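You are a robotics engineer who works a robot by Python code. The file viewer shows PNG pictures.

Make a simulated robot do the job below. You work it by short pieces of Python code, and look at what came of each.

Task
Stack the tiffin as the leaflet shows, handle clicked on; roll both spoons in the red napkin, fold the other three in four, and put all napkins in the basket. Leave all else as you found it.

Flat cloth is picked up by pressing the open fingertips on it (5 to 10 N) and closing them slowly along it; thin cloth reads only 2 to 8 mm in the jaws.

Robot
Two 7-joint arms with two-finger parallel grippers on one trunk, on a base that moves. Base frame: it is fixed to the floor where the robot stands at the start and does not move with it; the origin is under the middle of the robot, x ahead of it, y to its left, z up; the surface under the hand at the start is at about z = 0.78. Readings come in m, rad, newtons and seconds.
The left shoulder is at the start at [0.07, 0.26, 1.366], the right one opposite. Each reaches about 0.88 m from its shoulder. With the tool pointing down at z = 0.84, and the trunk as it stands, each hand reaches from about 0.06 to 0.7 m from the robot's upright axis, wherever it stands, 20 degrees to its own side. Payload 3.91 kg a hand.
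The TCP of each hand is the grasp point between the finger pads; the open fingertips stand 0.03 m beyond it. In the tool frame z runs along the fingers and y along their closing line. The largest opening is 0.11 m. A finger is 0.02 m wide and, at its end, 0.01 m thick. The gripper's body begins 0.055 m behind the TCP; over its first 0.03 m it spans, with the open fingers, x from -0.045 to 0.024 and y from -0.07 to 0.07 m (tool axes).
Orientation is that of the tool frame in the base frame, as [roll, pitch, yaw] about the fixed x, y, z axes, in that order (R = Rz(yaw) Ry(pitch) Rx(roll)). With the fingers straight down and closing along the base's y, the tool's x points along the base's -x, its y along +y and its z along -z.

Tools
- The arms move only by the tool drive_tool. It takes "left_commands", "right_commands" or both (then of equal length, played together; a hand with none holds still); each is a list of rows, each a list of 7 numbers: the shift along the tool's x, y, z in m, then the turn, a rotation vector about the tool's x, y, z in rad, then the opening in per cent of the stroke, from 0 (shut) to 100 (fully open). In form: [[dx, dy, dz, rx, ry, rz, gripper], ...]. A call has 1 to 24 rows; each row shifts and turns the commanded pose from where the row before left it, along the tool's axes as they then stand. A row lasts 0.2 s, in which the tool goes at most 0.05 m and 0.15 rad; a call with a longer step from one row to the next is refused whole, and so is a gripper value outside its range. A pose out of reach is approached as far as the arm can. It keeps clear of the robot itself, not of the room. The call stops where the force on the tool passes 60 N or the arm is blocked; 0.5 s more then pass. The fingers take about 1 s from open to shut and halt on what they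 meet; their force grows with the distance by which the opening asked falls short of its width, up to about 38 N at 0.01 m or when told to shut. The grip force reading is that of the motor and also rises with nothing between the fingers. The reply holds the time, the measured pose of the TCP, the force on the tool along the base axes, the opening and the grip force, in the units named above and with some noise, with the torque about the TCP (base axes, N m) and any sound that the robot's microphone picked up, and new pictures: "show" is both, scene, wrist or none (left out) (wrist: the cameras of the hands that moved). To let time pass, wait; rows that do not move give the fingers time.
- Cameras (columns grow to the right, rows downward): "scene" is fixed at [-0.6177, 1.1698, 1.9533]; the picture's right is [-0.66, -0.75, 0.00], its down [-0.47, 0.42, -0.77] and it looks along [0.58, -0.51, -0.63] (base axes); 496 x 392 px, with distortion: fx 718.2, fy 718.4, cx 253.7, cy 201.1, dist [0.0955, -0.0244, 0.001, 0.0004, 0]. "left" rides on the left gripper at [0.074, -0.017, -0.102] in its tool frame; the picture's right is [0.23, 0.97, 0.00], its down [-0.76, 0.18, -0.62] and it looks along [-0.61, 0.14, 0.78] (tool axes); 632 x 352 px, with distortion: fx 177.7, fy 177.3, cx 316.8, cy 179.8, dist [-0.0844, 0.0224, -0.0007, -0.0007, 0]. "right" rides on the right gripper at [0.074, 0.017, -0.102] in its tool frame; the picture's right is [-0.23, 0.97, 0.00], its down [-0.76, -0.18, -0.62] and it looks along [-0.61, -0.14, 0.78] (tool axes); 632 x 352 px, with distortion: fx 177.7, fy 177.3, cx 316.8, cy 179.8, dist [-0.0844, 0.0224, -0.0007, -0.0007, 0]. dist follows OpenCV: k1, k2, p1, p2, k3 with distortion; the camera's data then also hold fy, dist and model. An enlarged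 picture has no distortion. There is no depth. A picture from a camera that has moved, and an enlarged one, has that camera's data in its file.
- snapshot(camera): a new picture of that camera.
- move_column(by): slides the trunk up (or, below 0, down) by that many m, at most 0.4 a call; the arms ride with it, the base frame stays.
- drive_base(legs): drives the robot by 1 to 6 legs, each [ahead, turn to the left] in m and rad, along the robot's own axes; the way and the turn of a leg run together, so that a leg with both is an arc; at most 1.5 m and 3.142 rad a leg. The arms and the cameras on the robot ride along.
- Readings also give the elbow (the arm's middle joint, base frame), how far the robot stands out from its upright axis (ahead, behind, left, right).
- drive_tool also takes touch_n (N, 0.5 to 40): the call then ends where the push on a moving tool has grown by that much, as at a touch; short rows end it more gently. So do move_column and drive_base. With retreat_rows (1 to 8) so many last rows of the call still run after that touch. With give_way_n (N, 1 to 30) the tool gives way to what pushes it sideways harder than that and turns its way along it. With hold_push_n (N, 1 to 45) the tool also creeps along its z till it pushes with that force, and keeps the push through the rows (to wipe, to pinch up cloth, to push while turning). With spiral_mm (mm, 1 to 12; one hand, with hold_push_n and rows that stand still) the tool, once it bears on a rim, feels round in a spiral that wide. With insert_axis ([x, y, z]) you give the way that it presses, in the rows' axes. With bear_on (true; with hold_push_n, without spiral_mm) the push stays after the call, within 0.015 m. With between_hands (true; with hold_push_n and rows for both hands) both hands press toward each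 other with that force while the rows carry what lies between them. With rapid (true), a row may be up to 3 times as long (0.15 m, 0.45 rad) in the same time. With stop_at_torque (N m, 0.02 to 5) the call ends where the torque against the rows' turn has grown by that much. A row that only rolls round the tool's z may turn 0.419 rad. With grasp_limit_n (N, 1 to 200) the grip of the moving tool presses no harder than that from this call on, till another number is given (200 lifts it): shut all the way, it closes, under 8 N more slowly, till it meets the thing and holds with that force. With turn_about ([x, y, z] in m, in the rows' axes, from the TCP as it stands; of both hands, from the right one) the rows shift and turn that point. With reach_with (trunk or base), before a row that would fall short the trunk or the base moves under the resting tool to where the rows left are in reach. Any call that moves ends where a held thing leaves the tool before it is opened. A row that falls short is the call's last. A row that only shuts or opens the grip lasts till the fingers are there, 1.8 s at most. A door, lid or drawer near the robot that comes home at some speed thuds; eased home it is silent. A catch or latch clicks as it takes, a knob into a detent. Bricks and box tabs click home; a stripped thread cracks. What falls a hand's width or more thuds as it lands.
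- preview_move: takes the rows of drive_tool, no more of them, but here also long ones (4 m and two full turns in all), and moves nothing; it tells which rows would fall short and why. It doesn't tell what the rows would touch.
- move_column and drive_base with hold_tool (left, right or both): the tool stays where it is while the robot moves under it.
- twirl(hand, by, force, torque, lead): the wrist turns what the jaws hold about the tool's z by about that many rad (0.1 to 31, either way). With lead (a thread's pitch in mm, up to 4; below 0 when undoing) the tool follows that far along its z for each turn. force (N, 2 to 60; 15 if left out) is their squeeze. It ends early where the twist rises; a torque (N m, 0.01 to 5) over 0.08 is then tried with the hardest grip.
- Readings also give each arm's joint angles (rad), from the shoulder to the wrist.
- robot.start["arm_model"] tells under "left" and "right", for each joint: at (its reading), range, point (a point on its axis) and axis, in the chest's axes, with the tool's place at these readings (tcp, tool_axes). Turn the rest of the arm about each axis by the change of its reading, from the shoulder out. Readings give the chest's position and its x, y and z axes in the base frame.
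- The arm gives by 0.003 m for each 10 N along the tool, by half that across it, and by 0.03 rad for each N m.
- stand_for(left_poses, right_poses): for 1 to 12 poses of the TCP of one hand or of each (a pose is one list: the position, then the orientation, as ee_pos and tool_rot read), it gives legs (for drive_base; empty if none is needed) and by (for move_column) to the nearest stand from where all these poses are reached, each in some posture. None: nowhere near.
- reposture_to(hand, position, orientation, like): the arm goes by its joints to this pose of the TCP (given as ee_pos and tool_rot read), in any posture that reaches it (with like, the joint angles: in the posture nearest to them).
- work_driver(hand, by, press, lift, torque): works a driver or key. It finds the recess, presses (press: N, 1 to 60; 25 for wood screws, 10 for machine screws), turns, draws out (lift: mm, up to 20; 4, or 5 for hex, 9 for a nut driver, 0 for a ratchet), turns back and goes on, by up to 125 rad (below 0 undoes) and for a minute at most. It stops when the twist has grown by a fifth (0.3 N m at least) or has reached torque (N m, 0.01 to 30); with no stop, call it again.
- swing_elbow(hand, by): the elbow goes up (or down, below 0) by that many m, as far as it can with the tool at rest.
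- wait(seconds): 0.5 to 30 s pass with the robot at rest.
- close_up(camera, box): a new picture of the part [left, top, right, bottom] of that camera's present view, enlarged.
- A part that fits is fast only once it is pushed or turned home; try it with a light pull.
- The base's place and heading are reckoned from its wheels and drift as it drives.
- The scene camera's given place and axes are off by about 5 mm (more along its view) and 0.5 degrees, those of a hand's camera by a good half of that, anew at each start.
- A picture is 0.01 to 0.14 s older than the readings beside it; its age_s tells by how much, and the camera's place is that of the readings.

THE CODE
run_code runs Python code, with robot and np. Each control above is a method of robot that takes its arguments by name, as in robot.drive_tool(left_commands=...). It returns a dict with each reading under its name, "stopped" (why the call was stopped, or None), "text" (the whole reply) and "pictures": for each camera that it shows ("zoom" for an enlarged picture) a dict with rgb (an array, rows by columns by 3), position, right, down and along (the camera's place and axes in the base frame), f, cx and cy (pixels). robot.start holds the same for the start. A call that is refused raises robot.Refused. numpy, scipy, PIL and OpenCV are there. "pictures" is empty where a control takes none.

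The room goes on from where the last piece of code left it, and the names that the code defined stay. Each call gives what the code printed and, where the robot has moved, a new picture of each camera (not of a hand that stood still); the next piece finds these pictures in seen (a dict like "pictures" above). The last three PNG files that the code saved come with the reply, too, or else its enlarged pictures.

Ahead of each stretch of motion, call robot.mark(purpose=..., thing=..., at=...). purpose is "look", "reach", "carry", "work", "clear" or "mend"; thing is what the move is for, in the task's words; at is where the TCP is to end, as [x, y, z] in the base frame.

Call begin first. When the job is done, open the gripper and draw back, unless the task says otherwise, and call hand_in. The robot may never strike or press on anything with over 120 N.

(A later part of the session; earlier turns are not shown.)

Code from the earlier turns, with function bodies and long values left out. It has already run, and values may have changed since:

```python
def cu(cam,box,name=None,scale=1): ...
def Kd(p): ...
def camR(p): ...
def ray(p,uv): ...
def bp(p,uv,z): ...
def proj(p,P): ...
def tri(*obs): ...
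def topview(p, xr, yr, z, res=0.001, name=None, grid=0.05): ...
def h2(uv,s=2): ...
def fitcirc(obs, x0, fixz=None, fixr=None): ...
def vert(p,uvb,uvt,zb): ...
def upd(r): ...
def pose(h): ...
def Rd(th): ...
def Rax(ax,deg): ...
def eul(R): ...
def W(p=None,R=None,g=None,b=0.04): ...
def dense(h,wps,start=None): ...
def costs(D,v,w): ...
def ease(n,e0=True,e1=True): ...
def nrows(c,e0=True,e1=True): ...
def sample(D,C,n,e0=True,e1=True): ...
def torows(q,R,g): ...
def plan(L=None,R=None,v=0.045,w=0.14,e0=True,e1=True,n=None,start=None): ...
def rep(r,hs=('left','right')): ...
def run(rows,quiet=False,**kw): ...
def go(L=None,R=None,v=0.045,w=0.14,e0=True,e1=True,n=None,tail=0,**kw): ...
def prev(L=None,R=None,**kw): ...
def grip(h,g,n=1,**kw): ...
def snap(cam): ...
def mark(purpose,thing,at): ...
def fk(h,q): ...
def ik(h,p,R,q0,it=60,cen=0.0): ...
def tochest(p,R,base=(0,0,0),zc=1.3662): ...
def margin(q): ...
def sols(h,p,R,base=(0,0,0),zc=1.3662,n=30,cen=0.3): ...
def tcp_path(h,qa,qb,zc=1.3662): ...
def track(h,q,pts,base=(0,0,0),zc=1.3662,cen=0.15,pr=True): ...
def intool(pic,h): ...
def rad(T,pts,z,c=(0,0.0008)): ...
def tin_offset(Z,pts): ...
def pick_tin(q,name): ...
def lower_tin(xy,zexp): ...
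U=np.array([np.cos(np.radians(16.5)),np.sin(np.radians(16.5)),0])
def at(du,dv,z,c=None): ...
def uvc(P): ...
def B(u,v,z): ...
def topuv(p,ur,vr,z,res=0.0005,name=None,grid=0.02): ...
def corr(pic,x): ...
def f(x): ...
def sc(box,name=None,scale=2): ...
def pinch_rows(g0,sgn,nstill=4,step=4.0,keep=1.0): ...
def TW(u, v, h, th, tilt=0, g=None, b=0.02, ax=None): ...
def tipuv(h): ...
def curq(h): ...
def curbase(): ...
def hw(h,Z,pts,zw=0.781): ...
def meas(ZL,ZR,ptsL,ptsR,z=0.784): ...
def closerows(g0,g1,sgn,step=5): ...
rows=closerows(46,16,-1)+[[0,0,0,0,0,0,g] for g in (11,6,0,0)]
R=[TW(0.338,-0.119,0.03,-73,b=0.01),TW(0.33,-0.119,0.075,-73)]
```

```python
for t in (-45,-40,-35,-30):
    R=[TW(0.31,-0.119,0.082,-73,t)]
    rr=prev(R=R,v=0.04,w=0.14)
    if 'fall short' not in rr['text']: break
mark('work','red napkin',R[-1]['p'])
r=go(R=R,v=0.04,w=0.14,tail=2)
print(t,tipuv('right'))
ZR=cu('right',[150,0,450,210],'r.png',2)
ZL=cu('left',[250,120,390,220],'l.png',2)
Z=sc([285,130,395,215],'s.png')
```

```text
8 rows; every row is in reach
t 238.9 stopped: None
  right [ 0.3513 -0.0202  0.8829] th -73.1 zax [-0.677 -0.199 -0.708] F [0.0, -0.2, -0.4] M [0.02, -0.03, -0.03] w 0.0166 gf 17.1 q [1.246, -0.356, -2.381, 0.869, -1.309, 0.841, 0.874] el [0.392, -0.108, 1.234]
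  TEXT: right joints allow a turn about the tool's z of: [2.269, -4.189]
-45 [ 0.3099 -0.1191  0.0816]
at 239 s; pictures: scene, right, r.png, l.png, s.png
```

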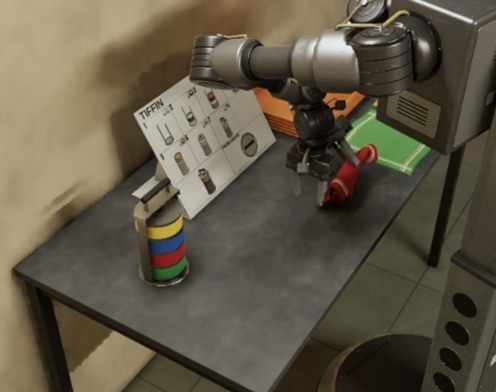

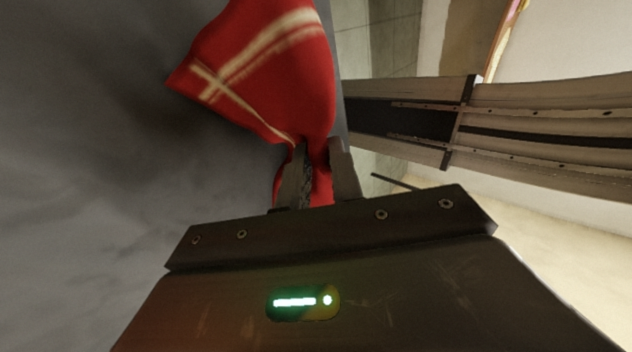

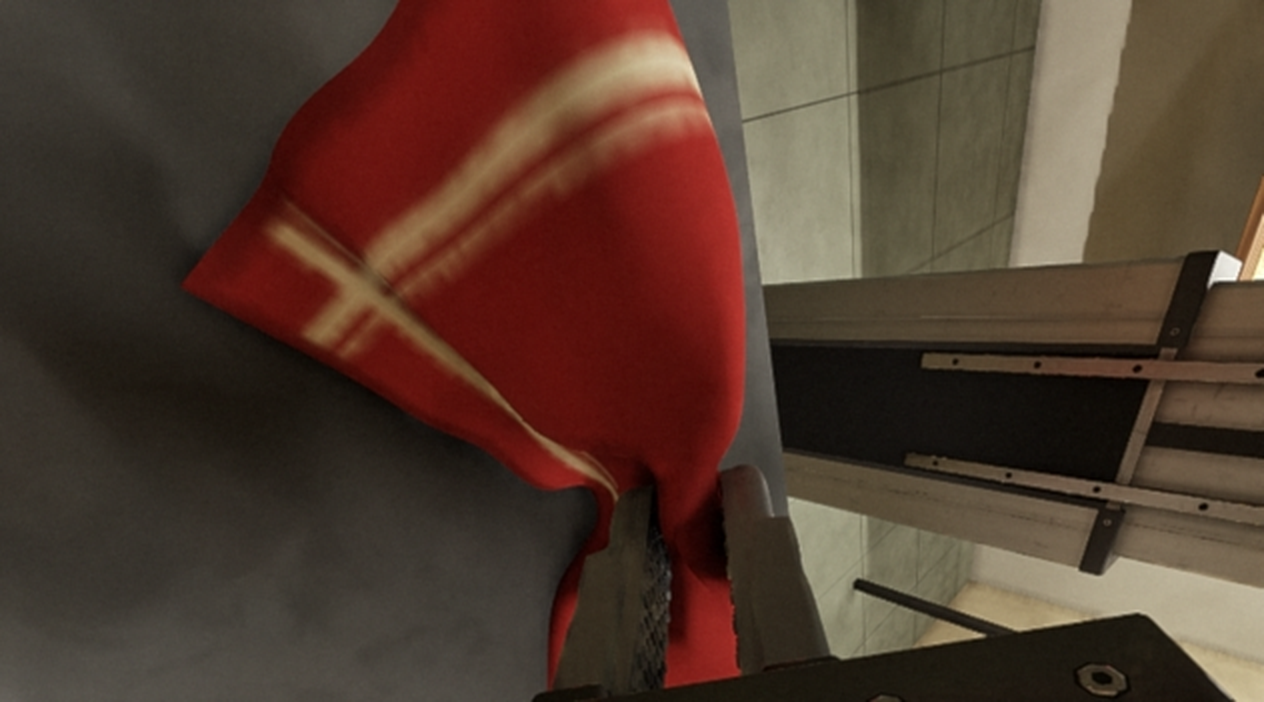

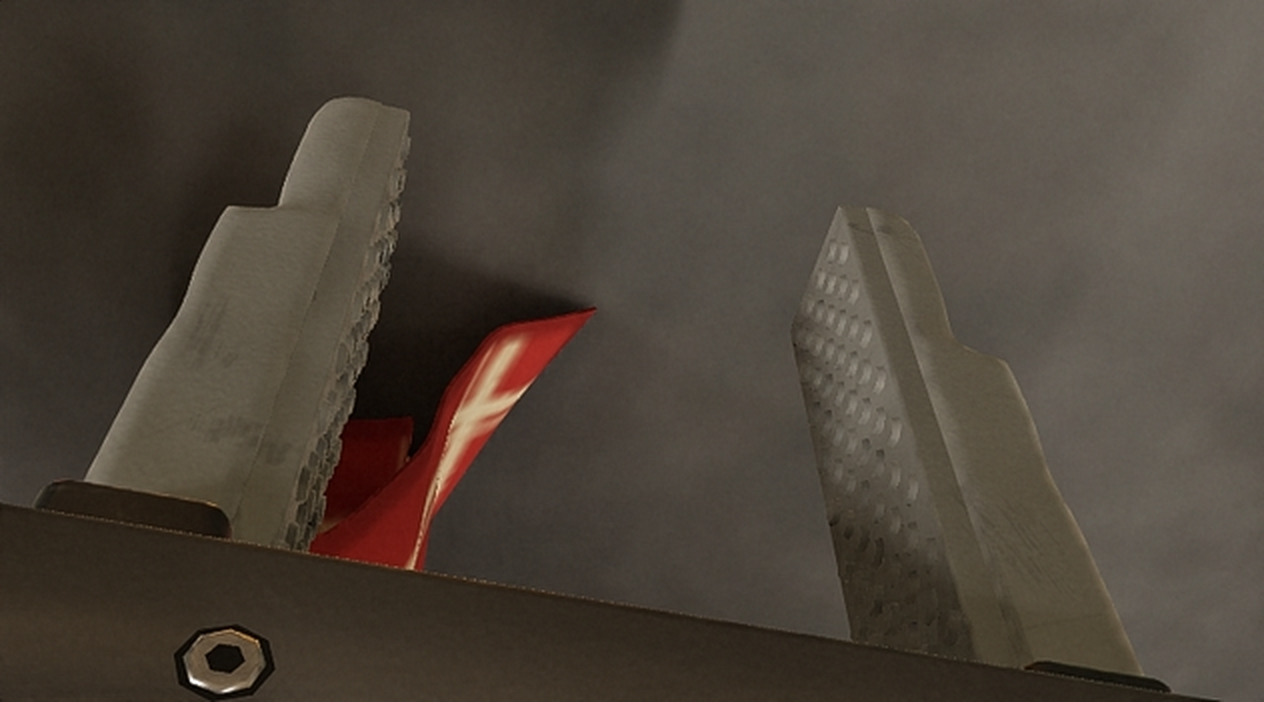

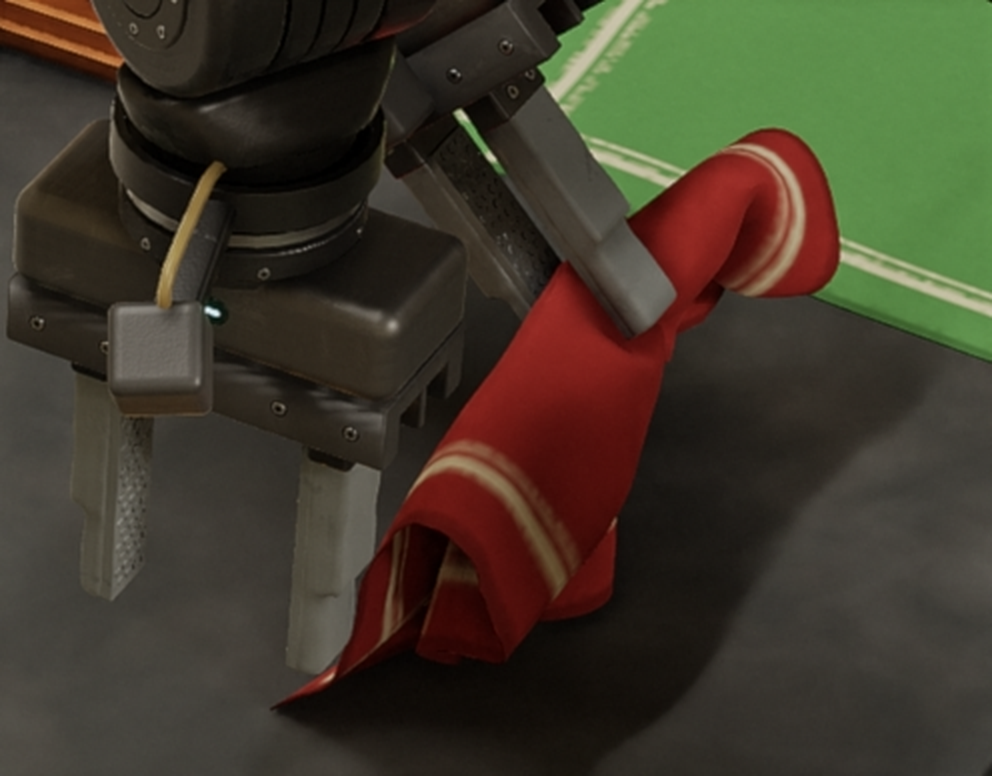

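```python
Z2=sc([308,165,363,215],'s.png')
ZL=cu('left',[270,150,350,210],'l.png',2)
ZR=cu('right',[120,0,400,215],'r.png',2)
```

```text
at 239 s; pictures: s.png, l.png, r.png
```

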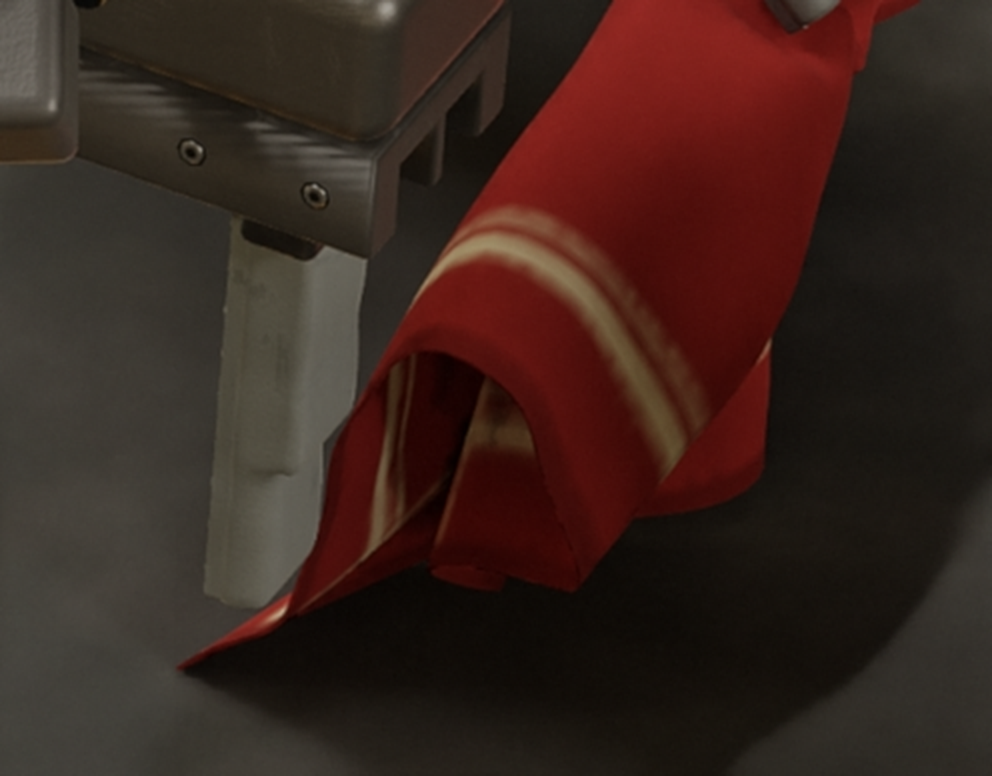

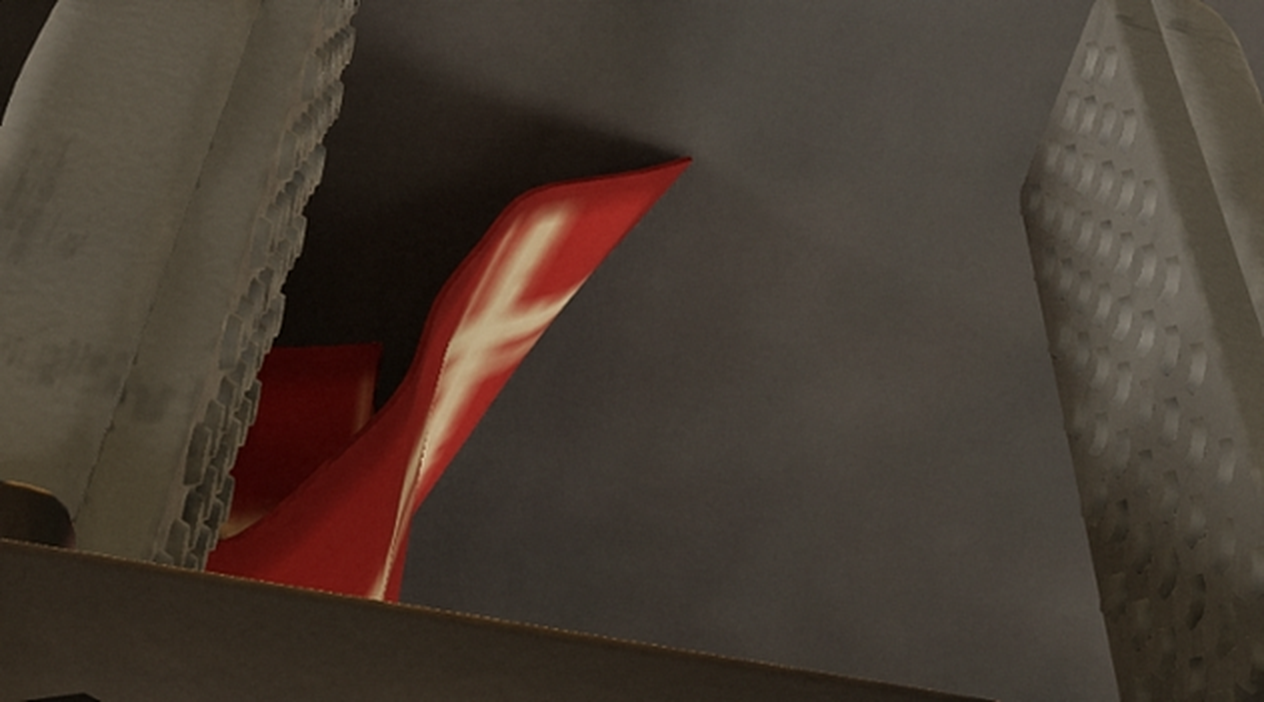

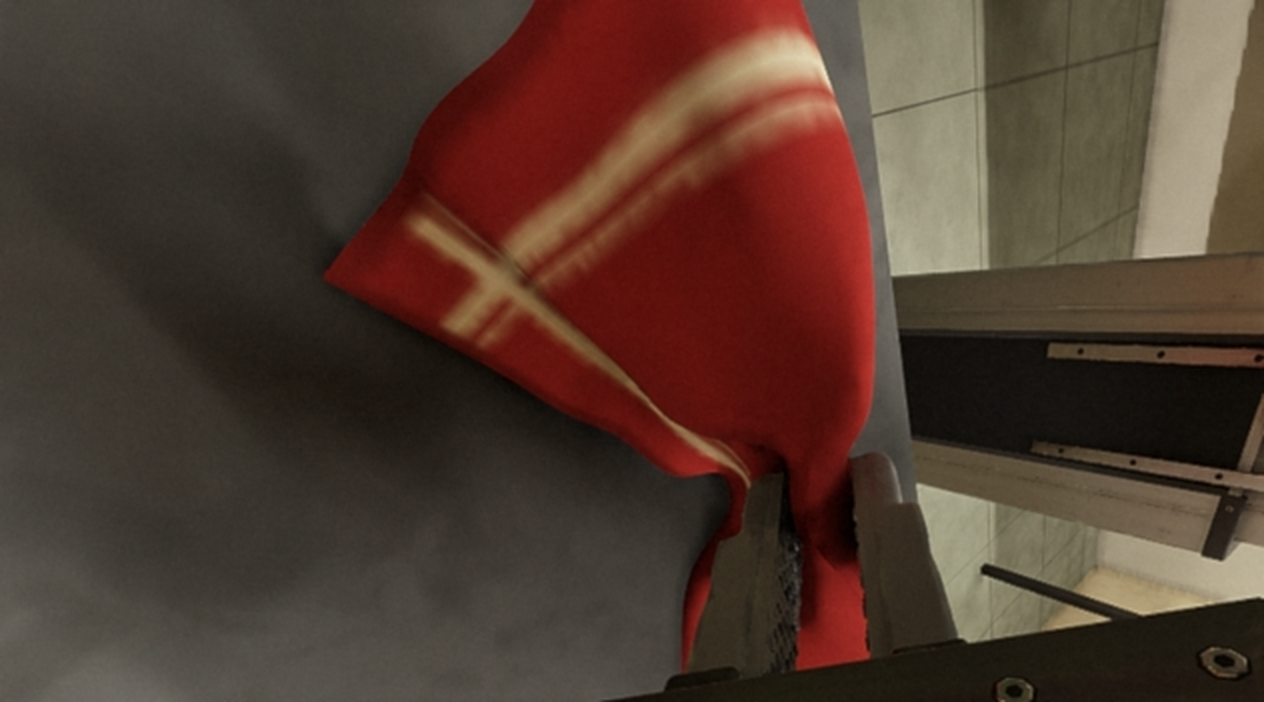

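```python
R=[TW(0.30,-0.119,0.09,-73,-10,b=0.01),TW(0.285,-0.119,0.082,-73,25)]
rr=prev(R=R,v=0.04,w=0.13)
if 'fall short' not in rr['text']:
    mark('work','red napkin',R[-1]['p'])
    r=go(R=R,v=0.04,w=0.13,tail=1)
    print(tipuv('right'))
    ZR=cu('right',[150,0,450,210],'r.png',2)
    ZL=cu('left',[220,120,380,220],'l.png',2)
    Z=sc([295,135,405,220],'s.png')
```

```text
12 rows; every row is in reach
t 241.8 stopped: None
  right [ 0.2951 -0.0369  0.8891] th -73.1 zax [ 0.404  0.125 -0.906] F [0.5, 0.0, -1.1] M [-0.02, 0.04, -0.01] w 0.0166 gf 17.0 q [1.232, -0.284, -2.37, 2.082, -1.447, -0.979, 2.314] el [0.3989, -0.133, 1.226]
  TEXT: right joints allow a turn about the tool's z of: [0.698, -5.236]
[ 0.2852 -0.1191  0.0819]
at 242 s; pictures: scene, right, r.png, l.png, s.png
```

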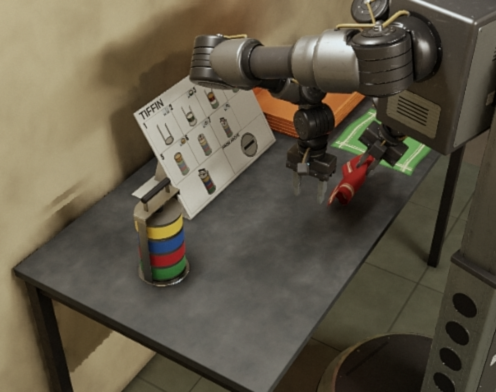

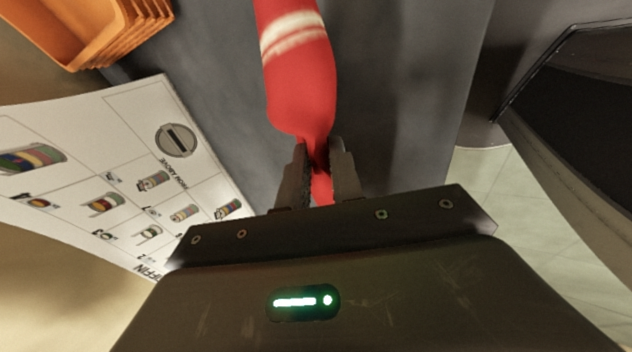

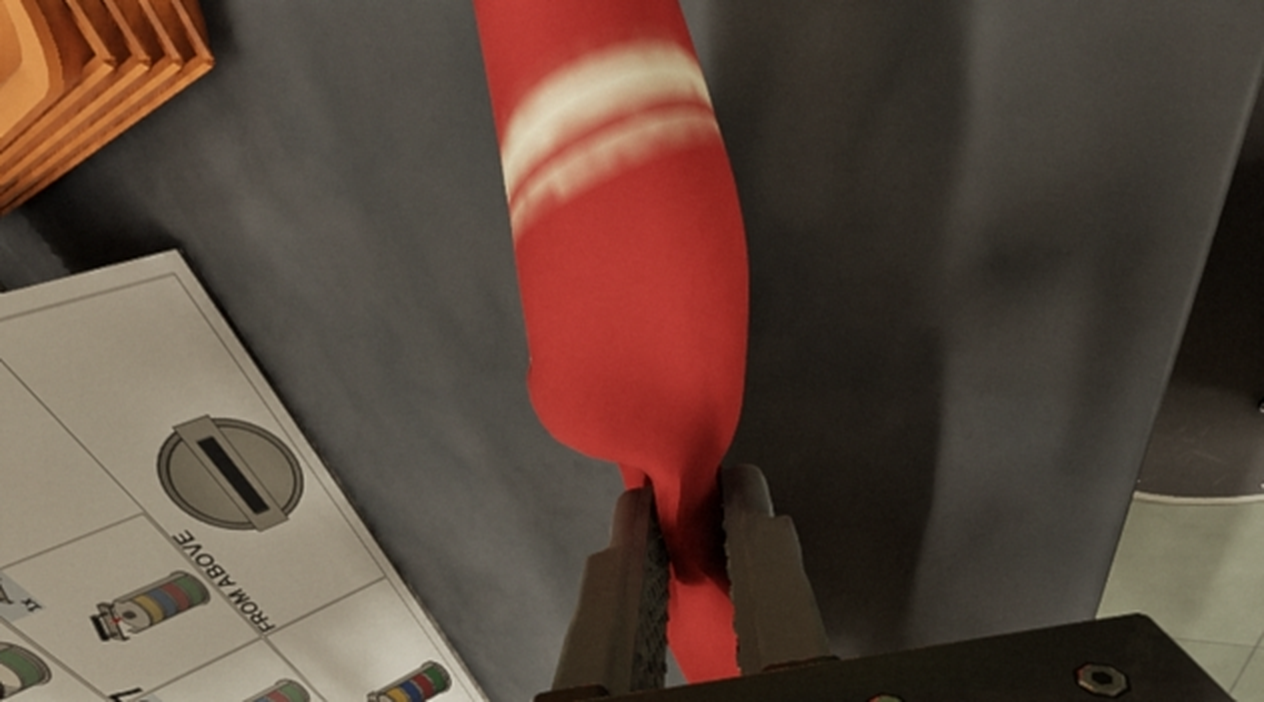

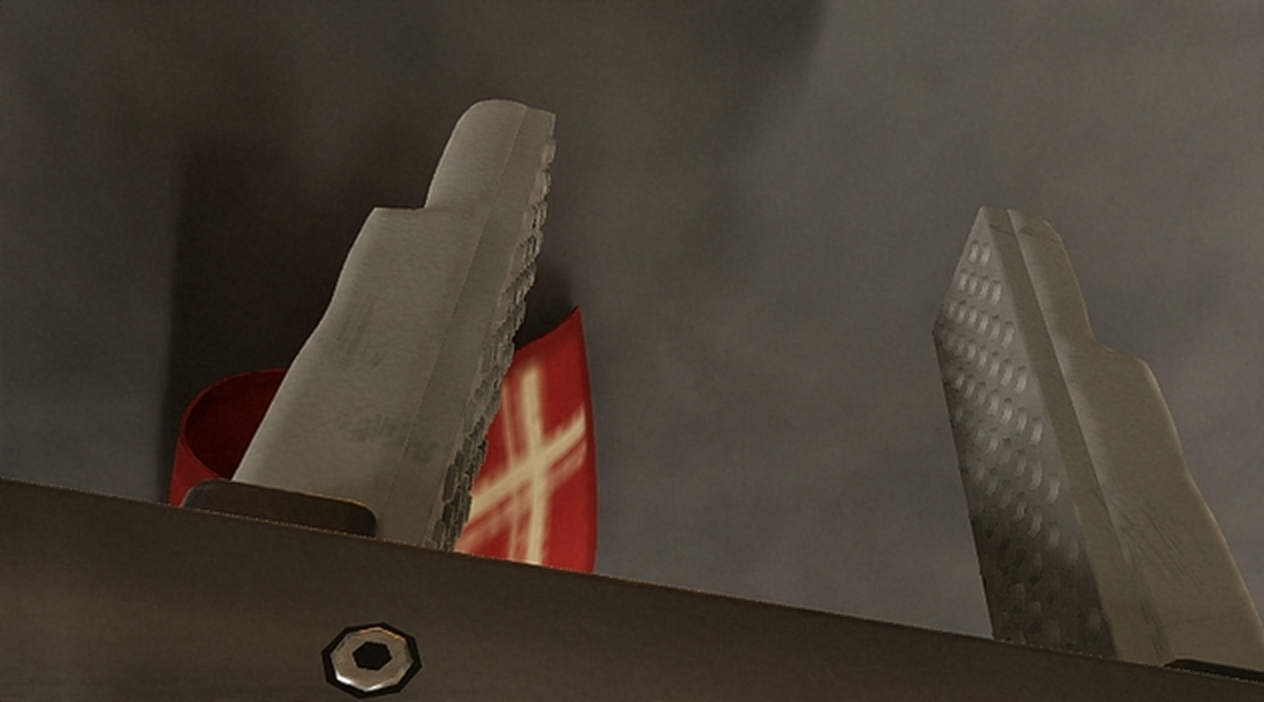

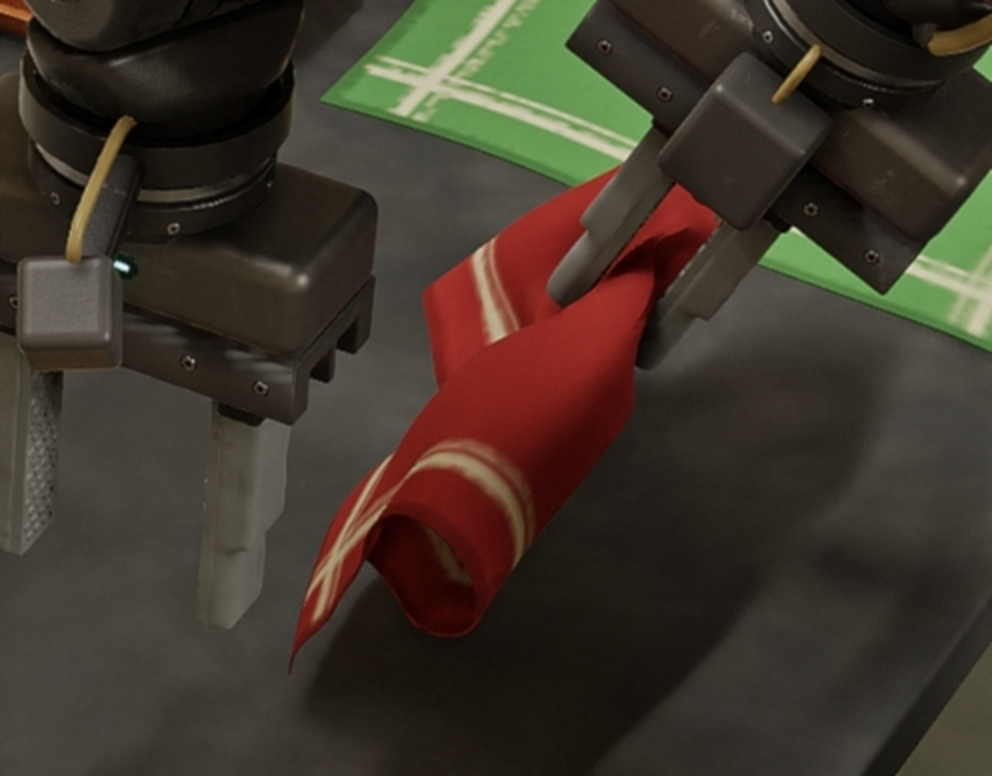

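```python
R=[TW(0.27,-0.119,0.097,-73,-5,b=0.01),TW(0.272,-0.119,0.092,-73,-32,b=0.008),TW(0.30,-0.119,0.062,-73,-32,b=0.01),TW(0.33,-0.119,0.04,-73,-28)]
rr=prev(R=R,v=0.016,w=0.12)
if 'fall short' not in rr['text']:
    mark('work','red napkin',R[-1]['p'])
    r=go(R=R,v=0.016,w=0.12)
    print(tipuv('right'))
    ZR=cu('right',[150,0,450,210],'r.png',2)
    ZL=cu('left',[240,120,400,220],'l.png',2)
    Z=sc([285,140,395,225],'s.png')
```

```text
15 rows; every row is in reach
t 245.5 stopped: None
  right [ 0.3638 -0.0157  0.8462] th -72.9 zax [-0.443 -0.14  -0.885] F [-0.1, -0.3, -0.8] M [0.03, -0.01, -0.02] w 0.0166 gf 17.0 q [1.23, -0.211, -2.19, 1.122, -1.168, 0.349, 1.086] el [0.408, -0.156, 1.228]
  TEXT: right joints allow a turn about the tool's z of: [2.094, -4.363]
[ 0.3304 -0.1186  0.0396]
at 246 s; pictures: scene, right, r.png, l.png, s.png
```

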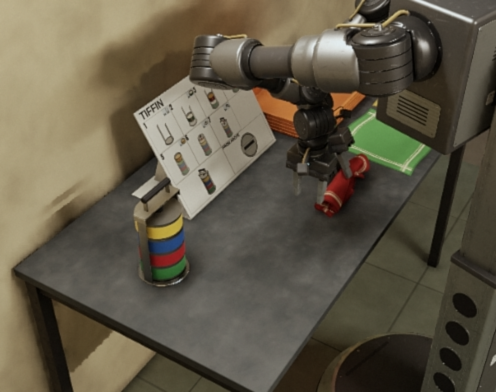

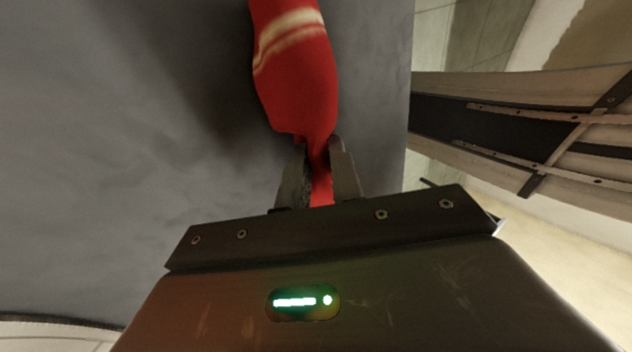

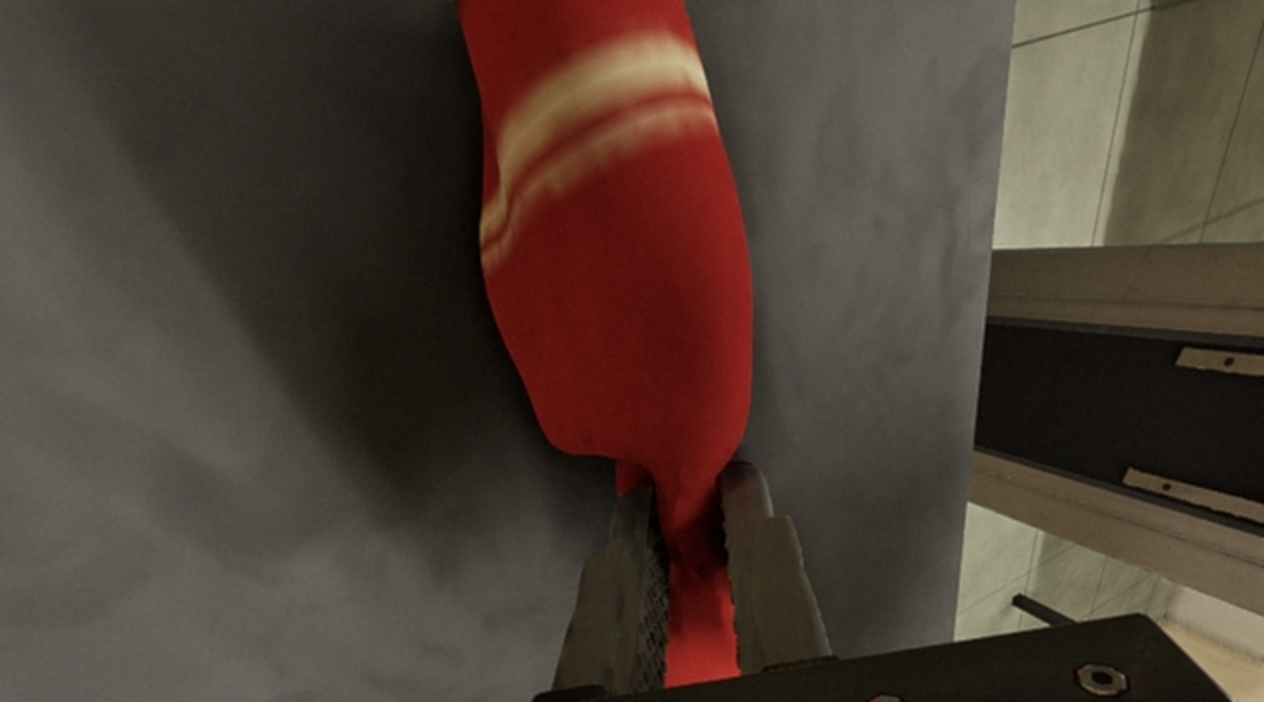

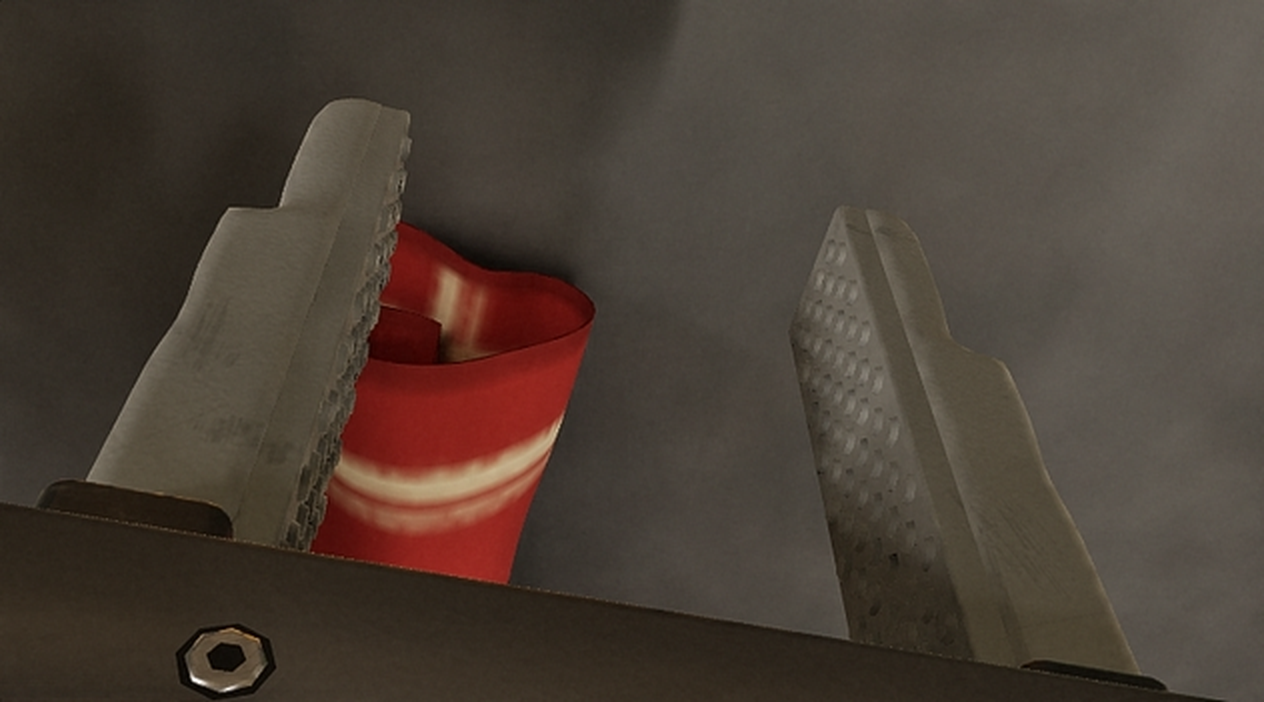

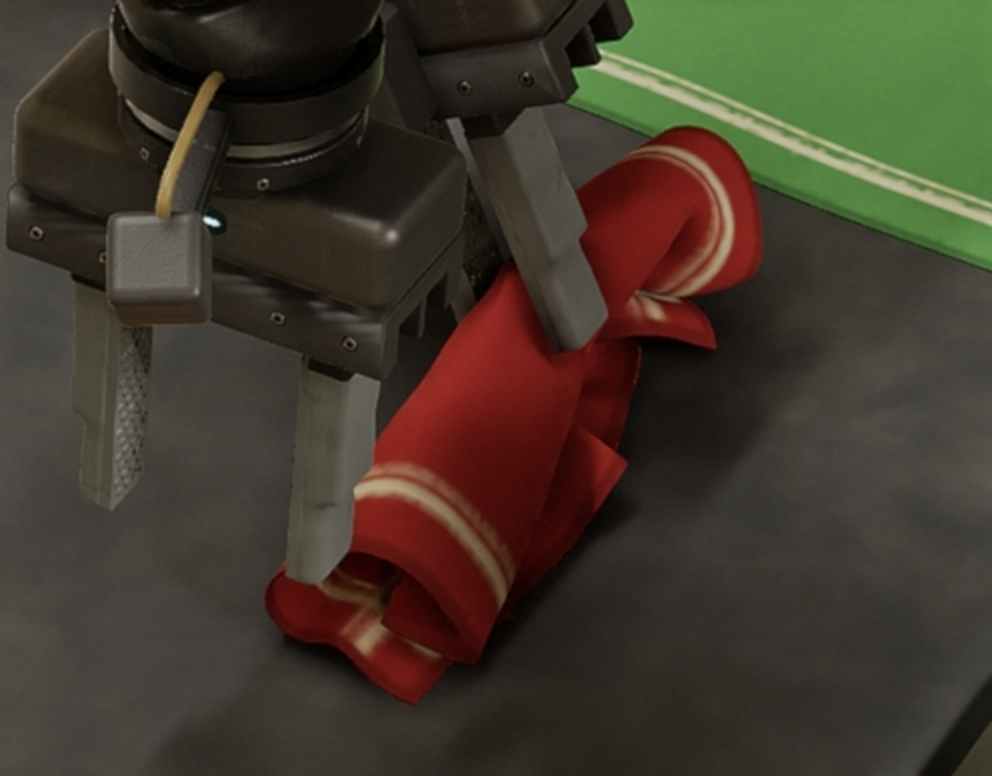

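```python
R=[TW(0.348,-0.119,0.031,-73,-10,b=0.006),TW(0.362,-0.119,0.02,-73,4,b=0.006),TW(0.367,-0.119,0.010,-73,4)]
rr=prev(R=R,v=0.012,w=0.1)
if 'fall short' not in rr['text']:
    mark('work','red napkin',R[-1]['p'])
    r=go(R=R,v=0.012,w=0.1)
    print(tipuv('right'))
    ZR=cu('right',[150,0,450,210],'r.png',2)
    ZL=cu('left',[260,120,420,220],'l.png',2)
    Z=sc([280,140,390,225],'s.png')
```

```text
9 rows; every row is in reach
t 247.8 stopped: None
  right [ 0.3832 -0.0111  0.8204] th -73.3 zax [ 0.065  0.025 -0.998] F [-0.8, -0.3, 2.0] M [0.06, 0.01, 0.01] w 0.0166 gf 17.4 q [1.201, -0.063, -2.161, 1.52, -0.963, -0.407, 1.29] el [0.414, -0.211, 1.213]
  TEXT: right joints allow a turn about the tool's z of: [2.094, -4.538]
[ 0.3664 -0.1193  0.0105]
at 248 s; pictures: scene, right, r.png, l.png, s.png
```

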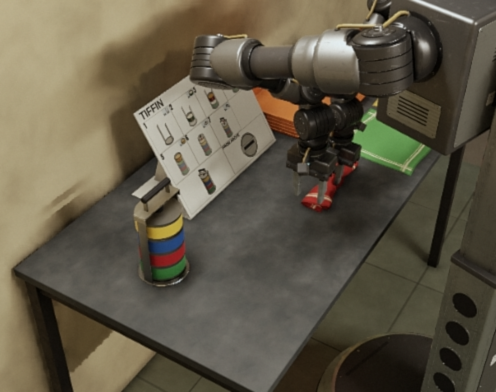

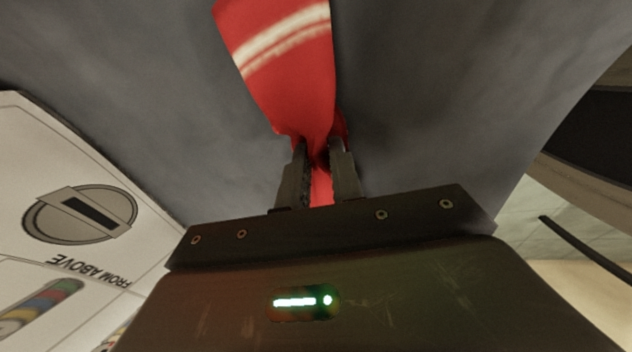

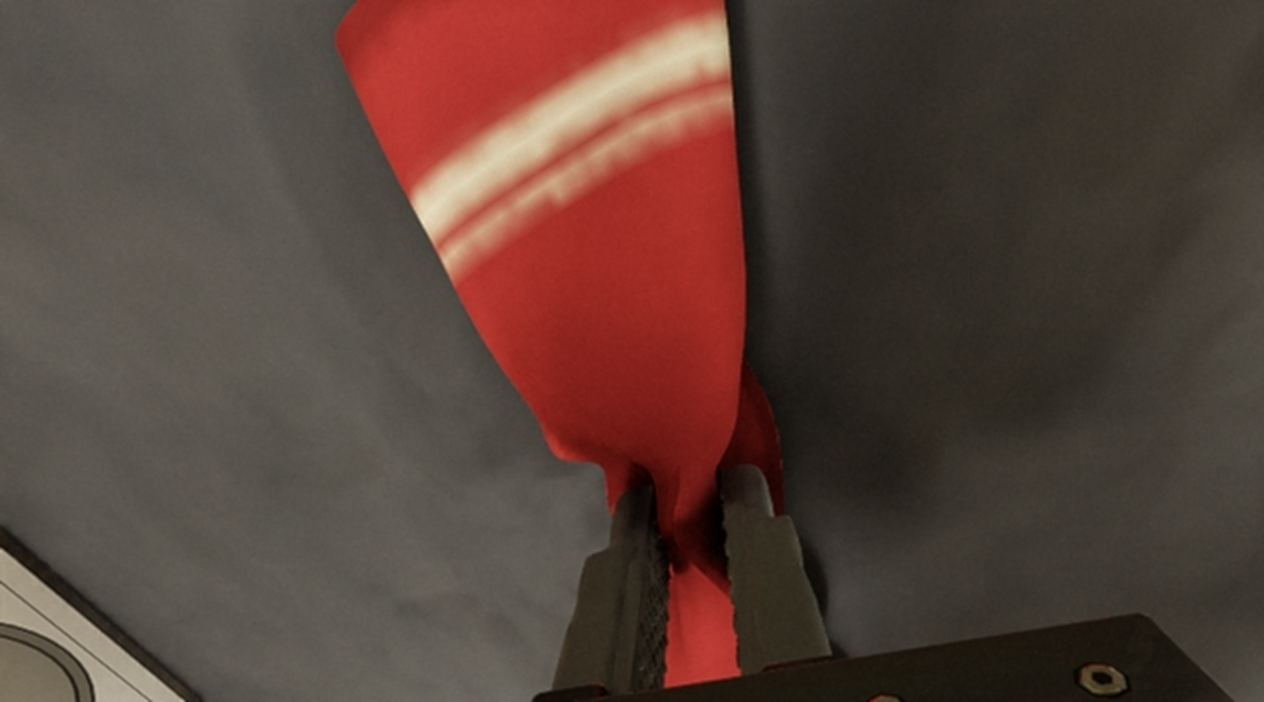

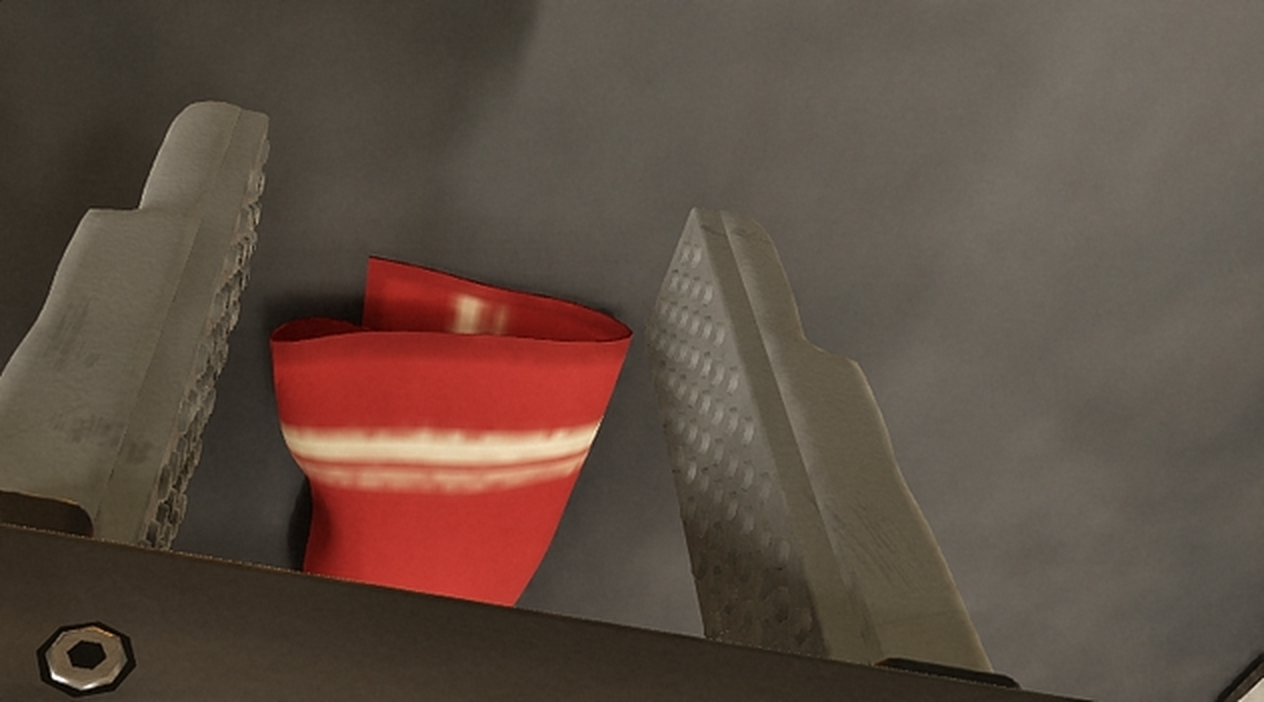

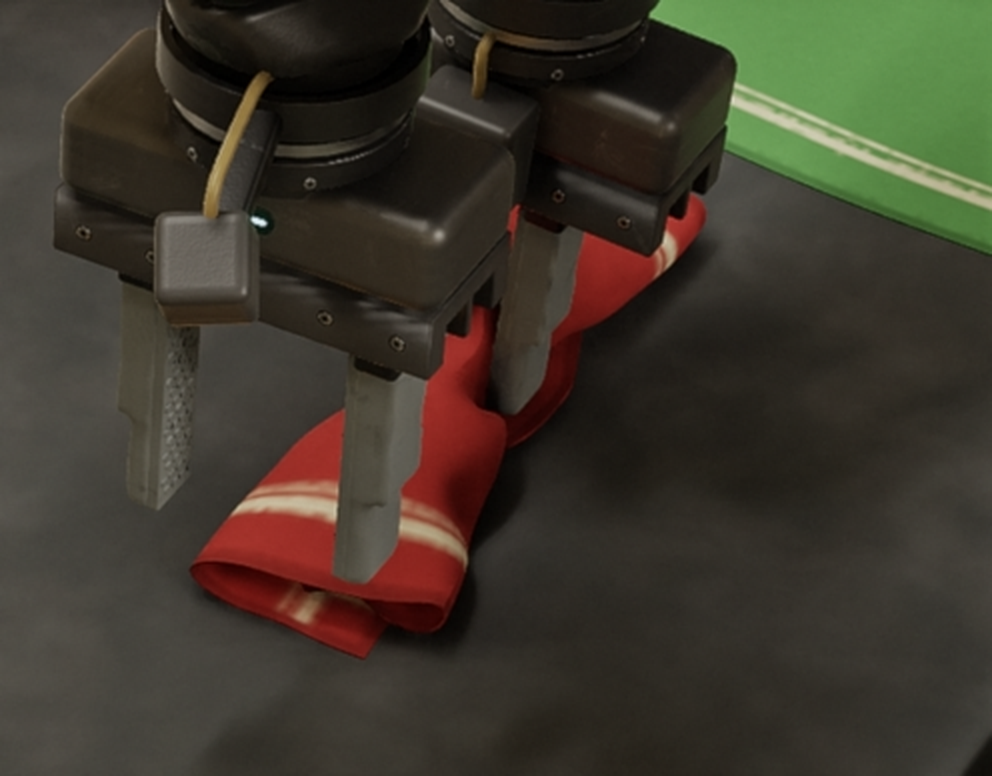

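```python
rows=[[0,0,0,0,0,0,g] for g in (20,27,35,44,50)]
mark('clear','red napkin',TW(0.36,-0.16,0.11,-73)['p'])
run({'right':rows},quiet=True)
R=[TW(0.366,-0.119,0.05,-73,2,g=50,b=0.015),TW(0.35,-0.17,0.11,-73,0,g=47)]
r=go(R=R,v=0.03,grasp_limit_n=200)
ZR=cu('right',[220,60,420,220],'r.png',2)
ZL=cu('left',[260,120,420,220],'l.png',2)
Z=sc([280,140,390,225],'s.png')
```

```text
t 251.9 stopped: None
  right [ 0.3831 -0.0649  0.9202] th -73.2 zax [-0.001  0.005 -1.   ] F [-0.1, -0.2, -0.3] M [0.03, 0.0, -0.02] w 0.0526 gf 0.1 q [1.401, 0.094, -2.058, 1.862, -1.126, -0.3, 1.447] el [0.441, -0.269, 1.288]
  TEXT: right joints allow a turn about the tool's z of: [1.571, -4.538]
at 252 s; pictures: scene, right, r.png, l.png, s.png
```

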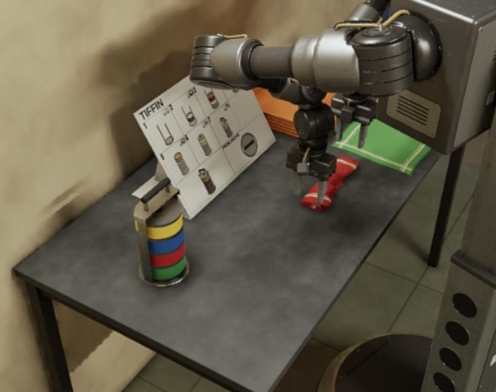

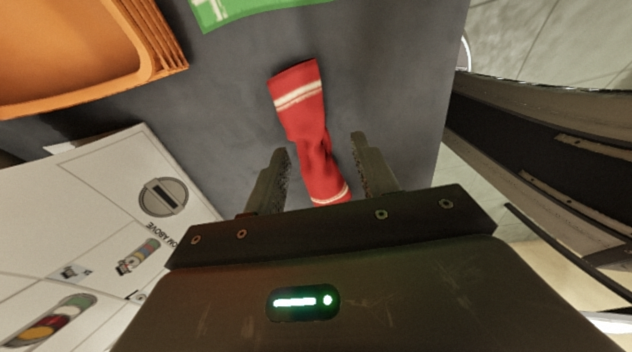

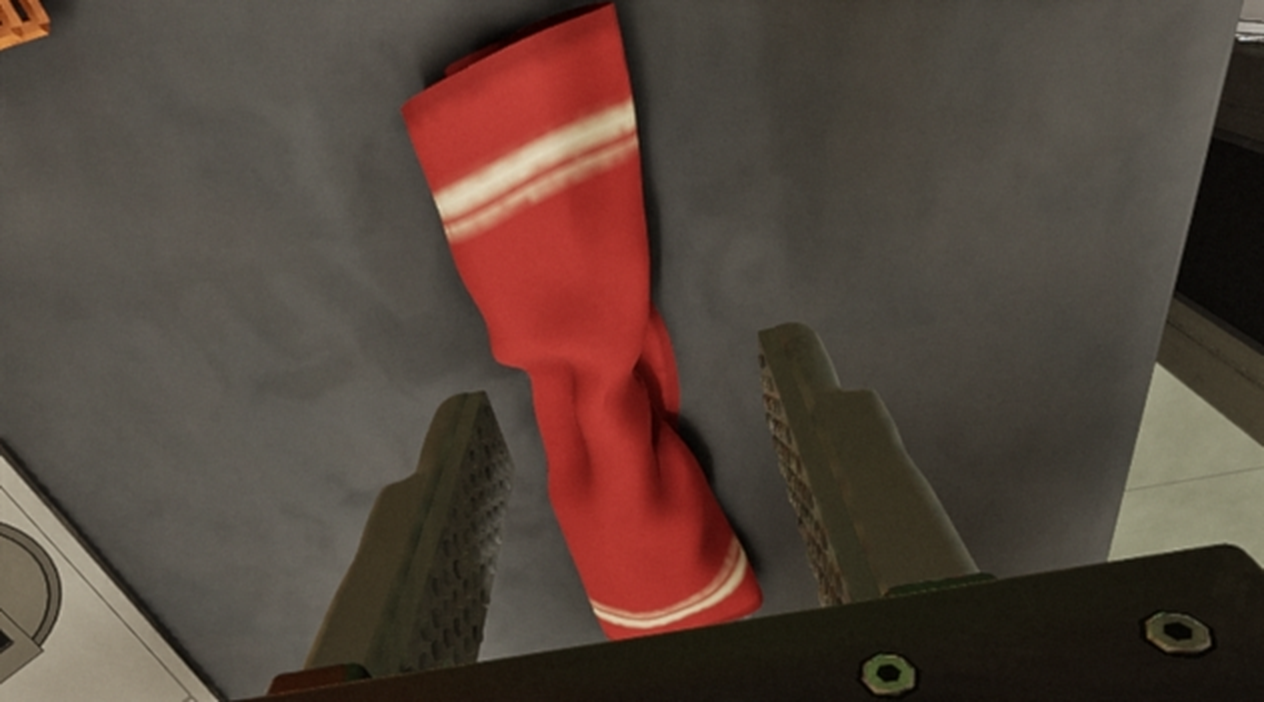

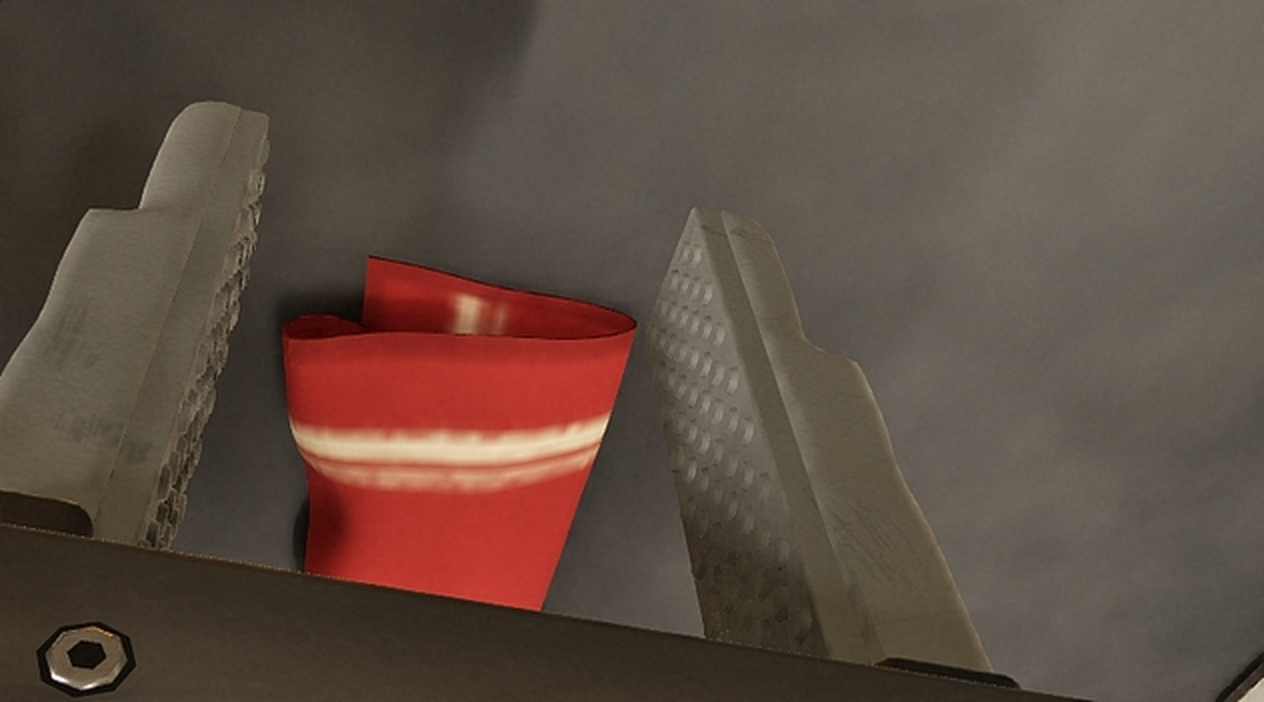

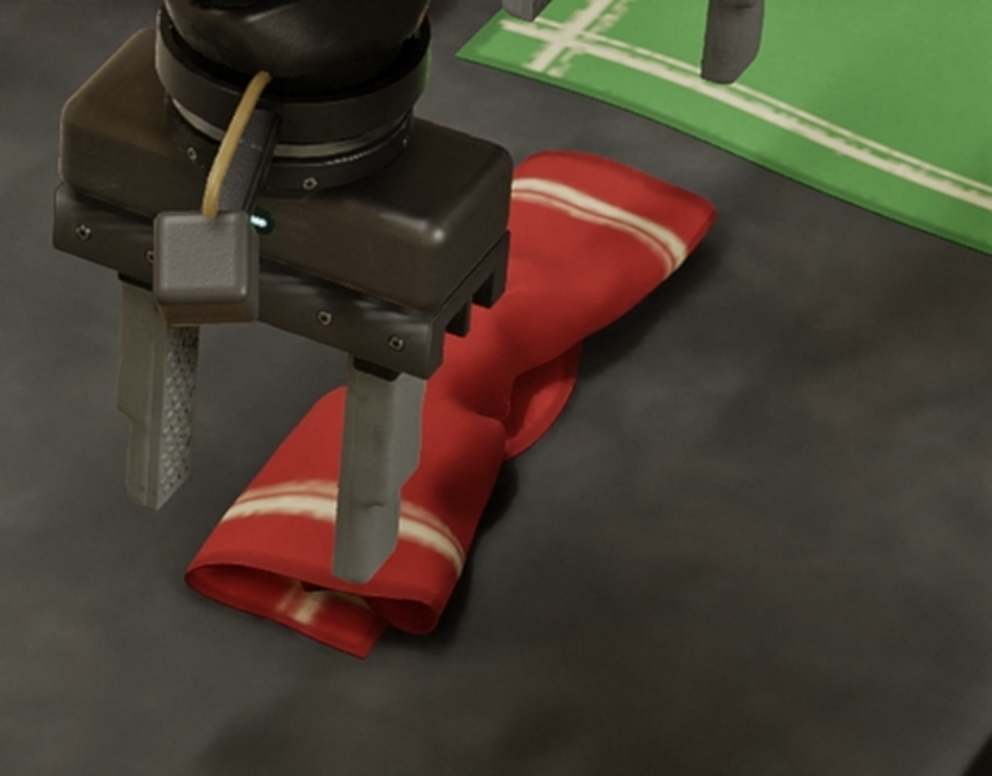

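```python
ROLL=hw('right',ZR,[(402,108),(613,5),(497,360),(652,310),(530,380),(678,380),(550,490),(700,480),(605,630),(760,600)],0.788); print(ROLL.round(3))
print(hw('left',ZL,[(283,330),(636,325),(370,258)],0.786).round(3))
R=[TW(0.34,-0.3,0.25,-110,0,g=47,b=0.08),TW(0.30,-0.50,0.36,-160,0,g=47)]
rr=prev(R=R)
```

```text
[[ 0.402 -0.221  0.788]
 [ 0.34  -0.231  0.788]
 [ 0.401 -0.143  0.788]
 [ 0.346 -0.148  0.788]
 [ 0.392 -0.133  0.788]
 [ 0.342 -0.121  0.788]
 [ 0.398 -0.086  0.788]
 [ 0.341 -0.078  0.788]
 [ 0.396 -0.005  0.788]
 [ 0.325 -0.008  0.788]]
[[ 0.324 -0.015  0.786]
 [ 0.395  0.004  0.786]
 [ 0.338  0.007  0.786]]
13 rows; every row is in reach
at 252 s; pictures: scene
```

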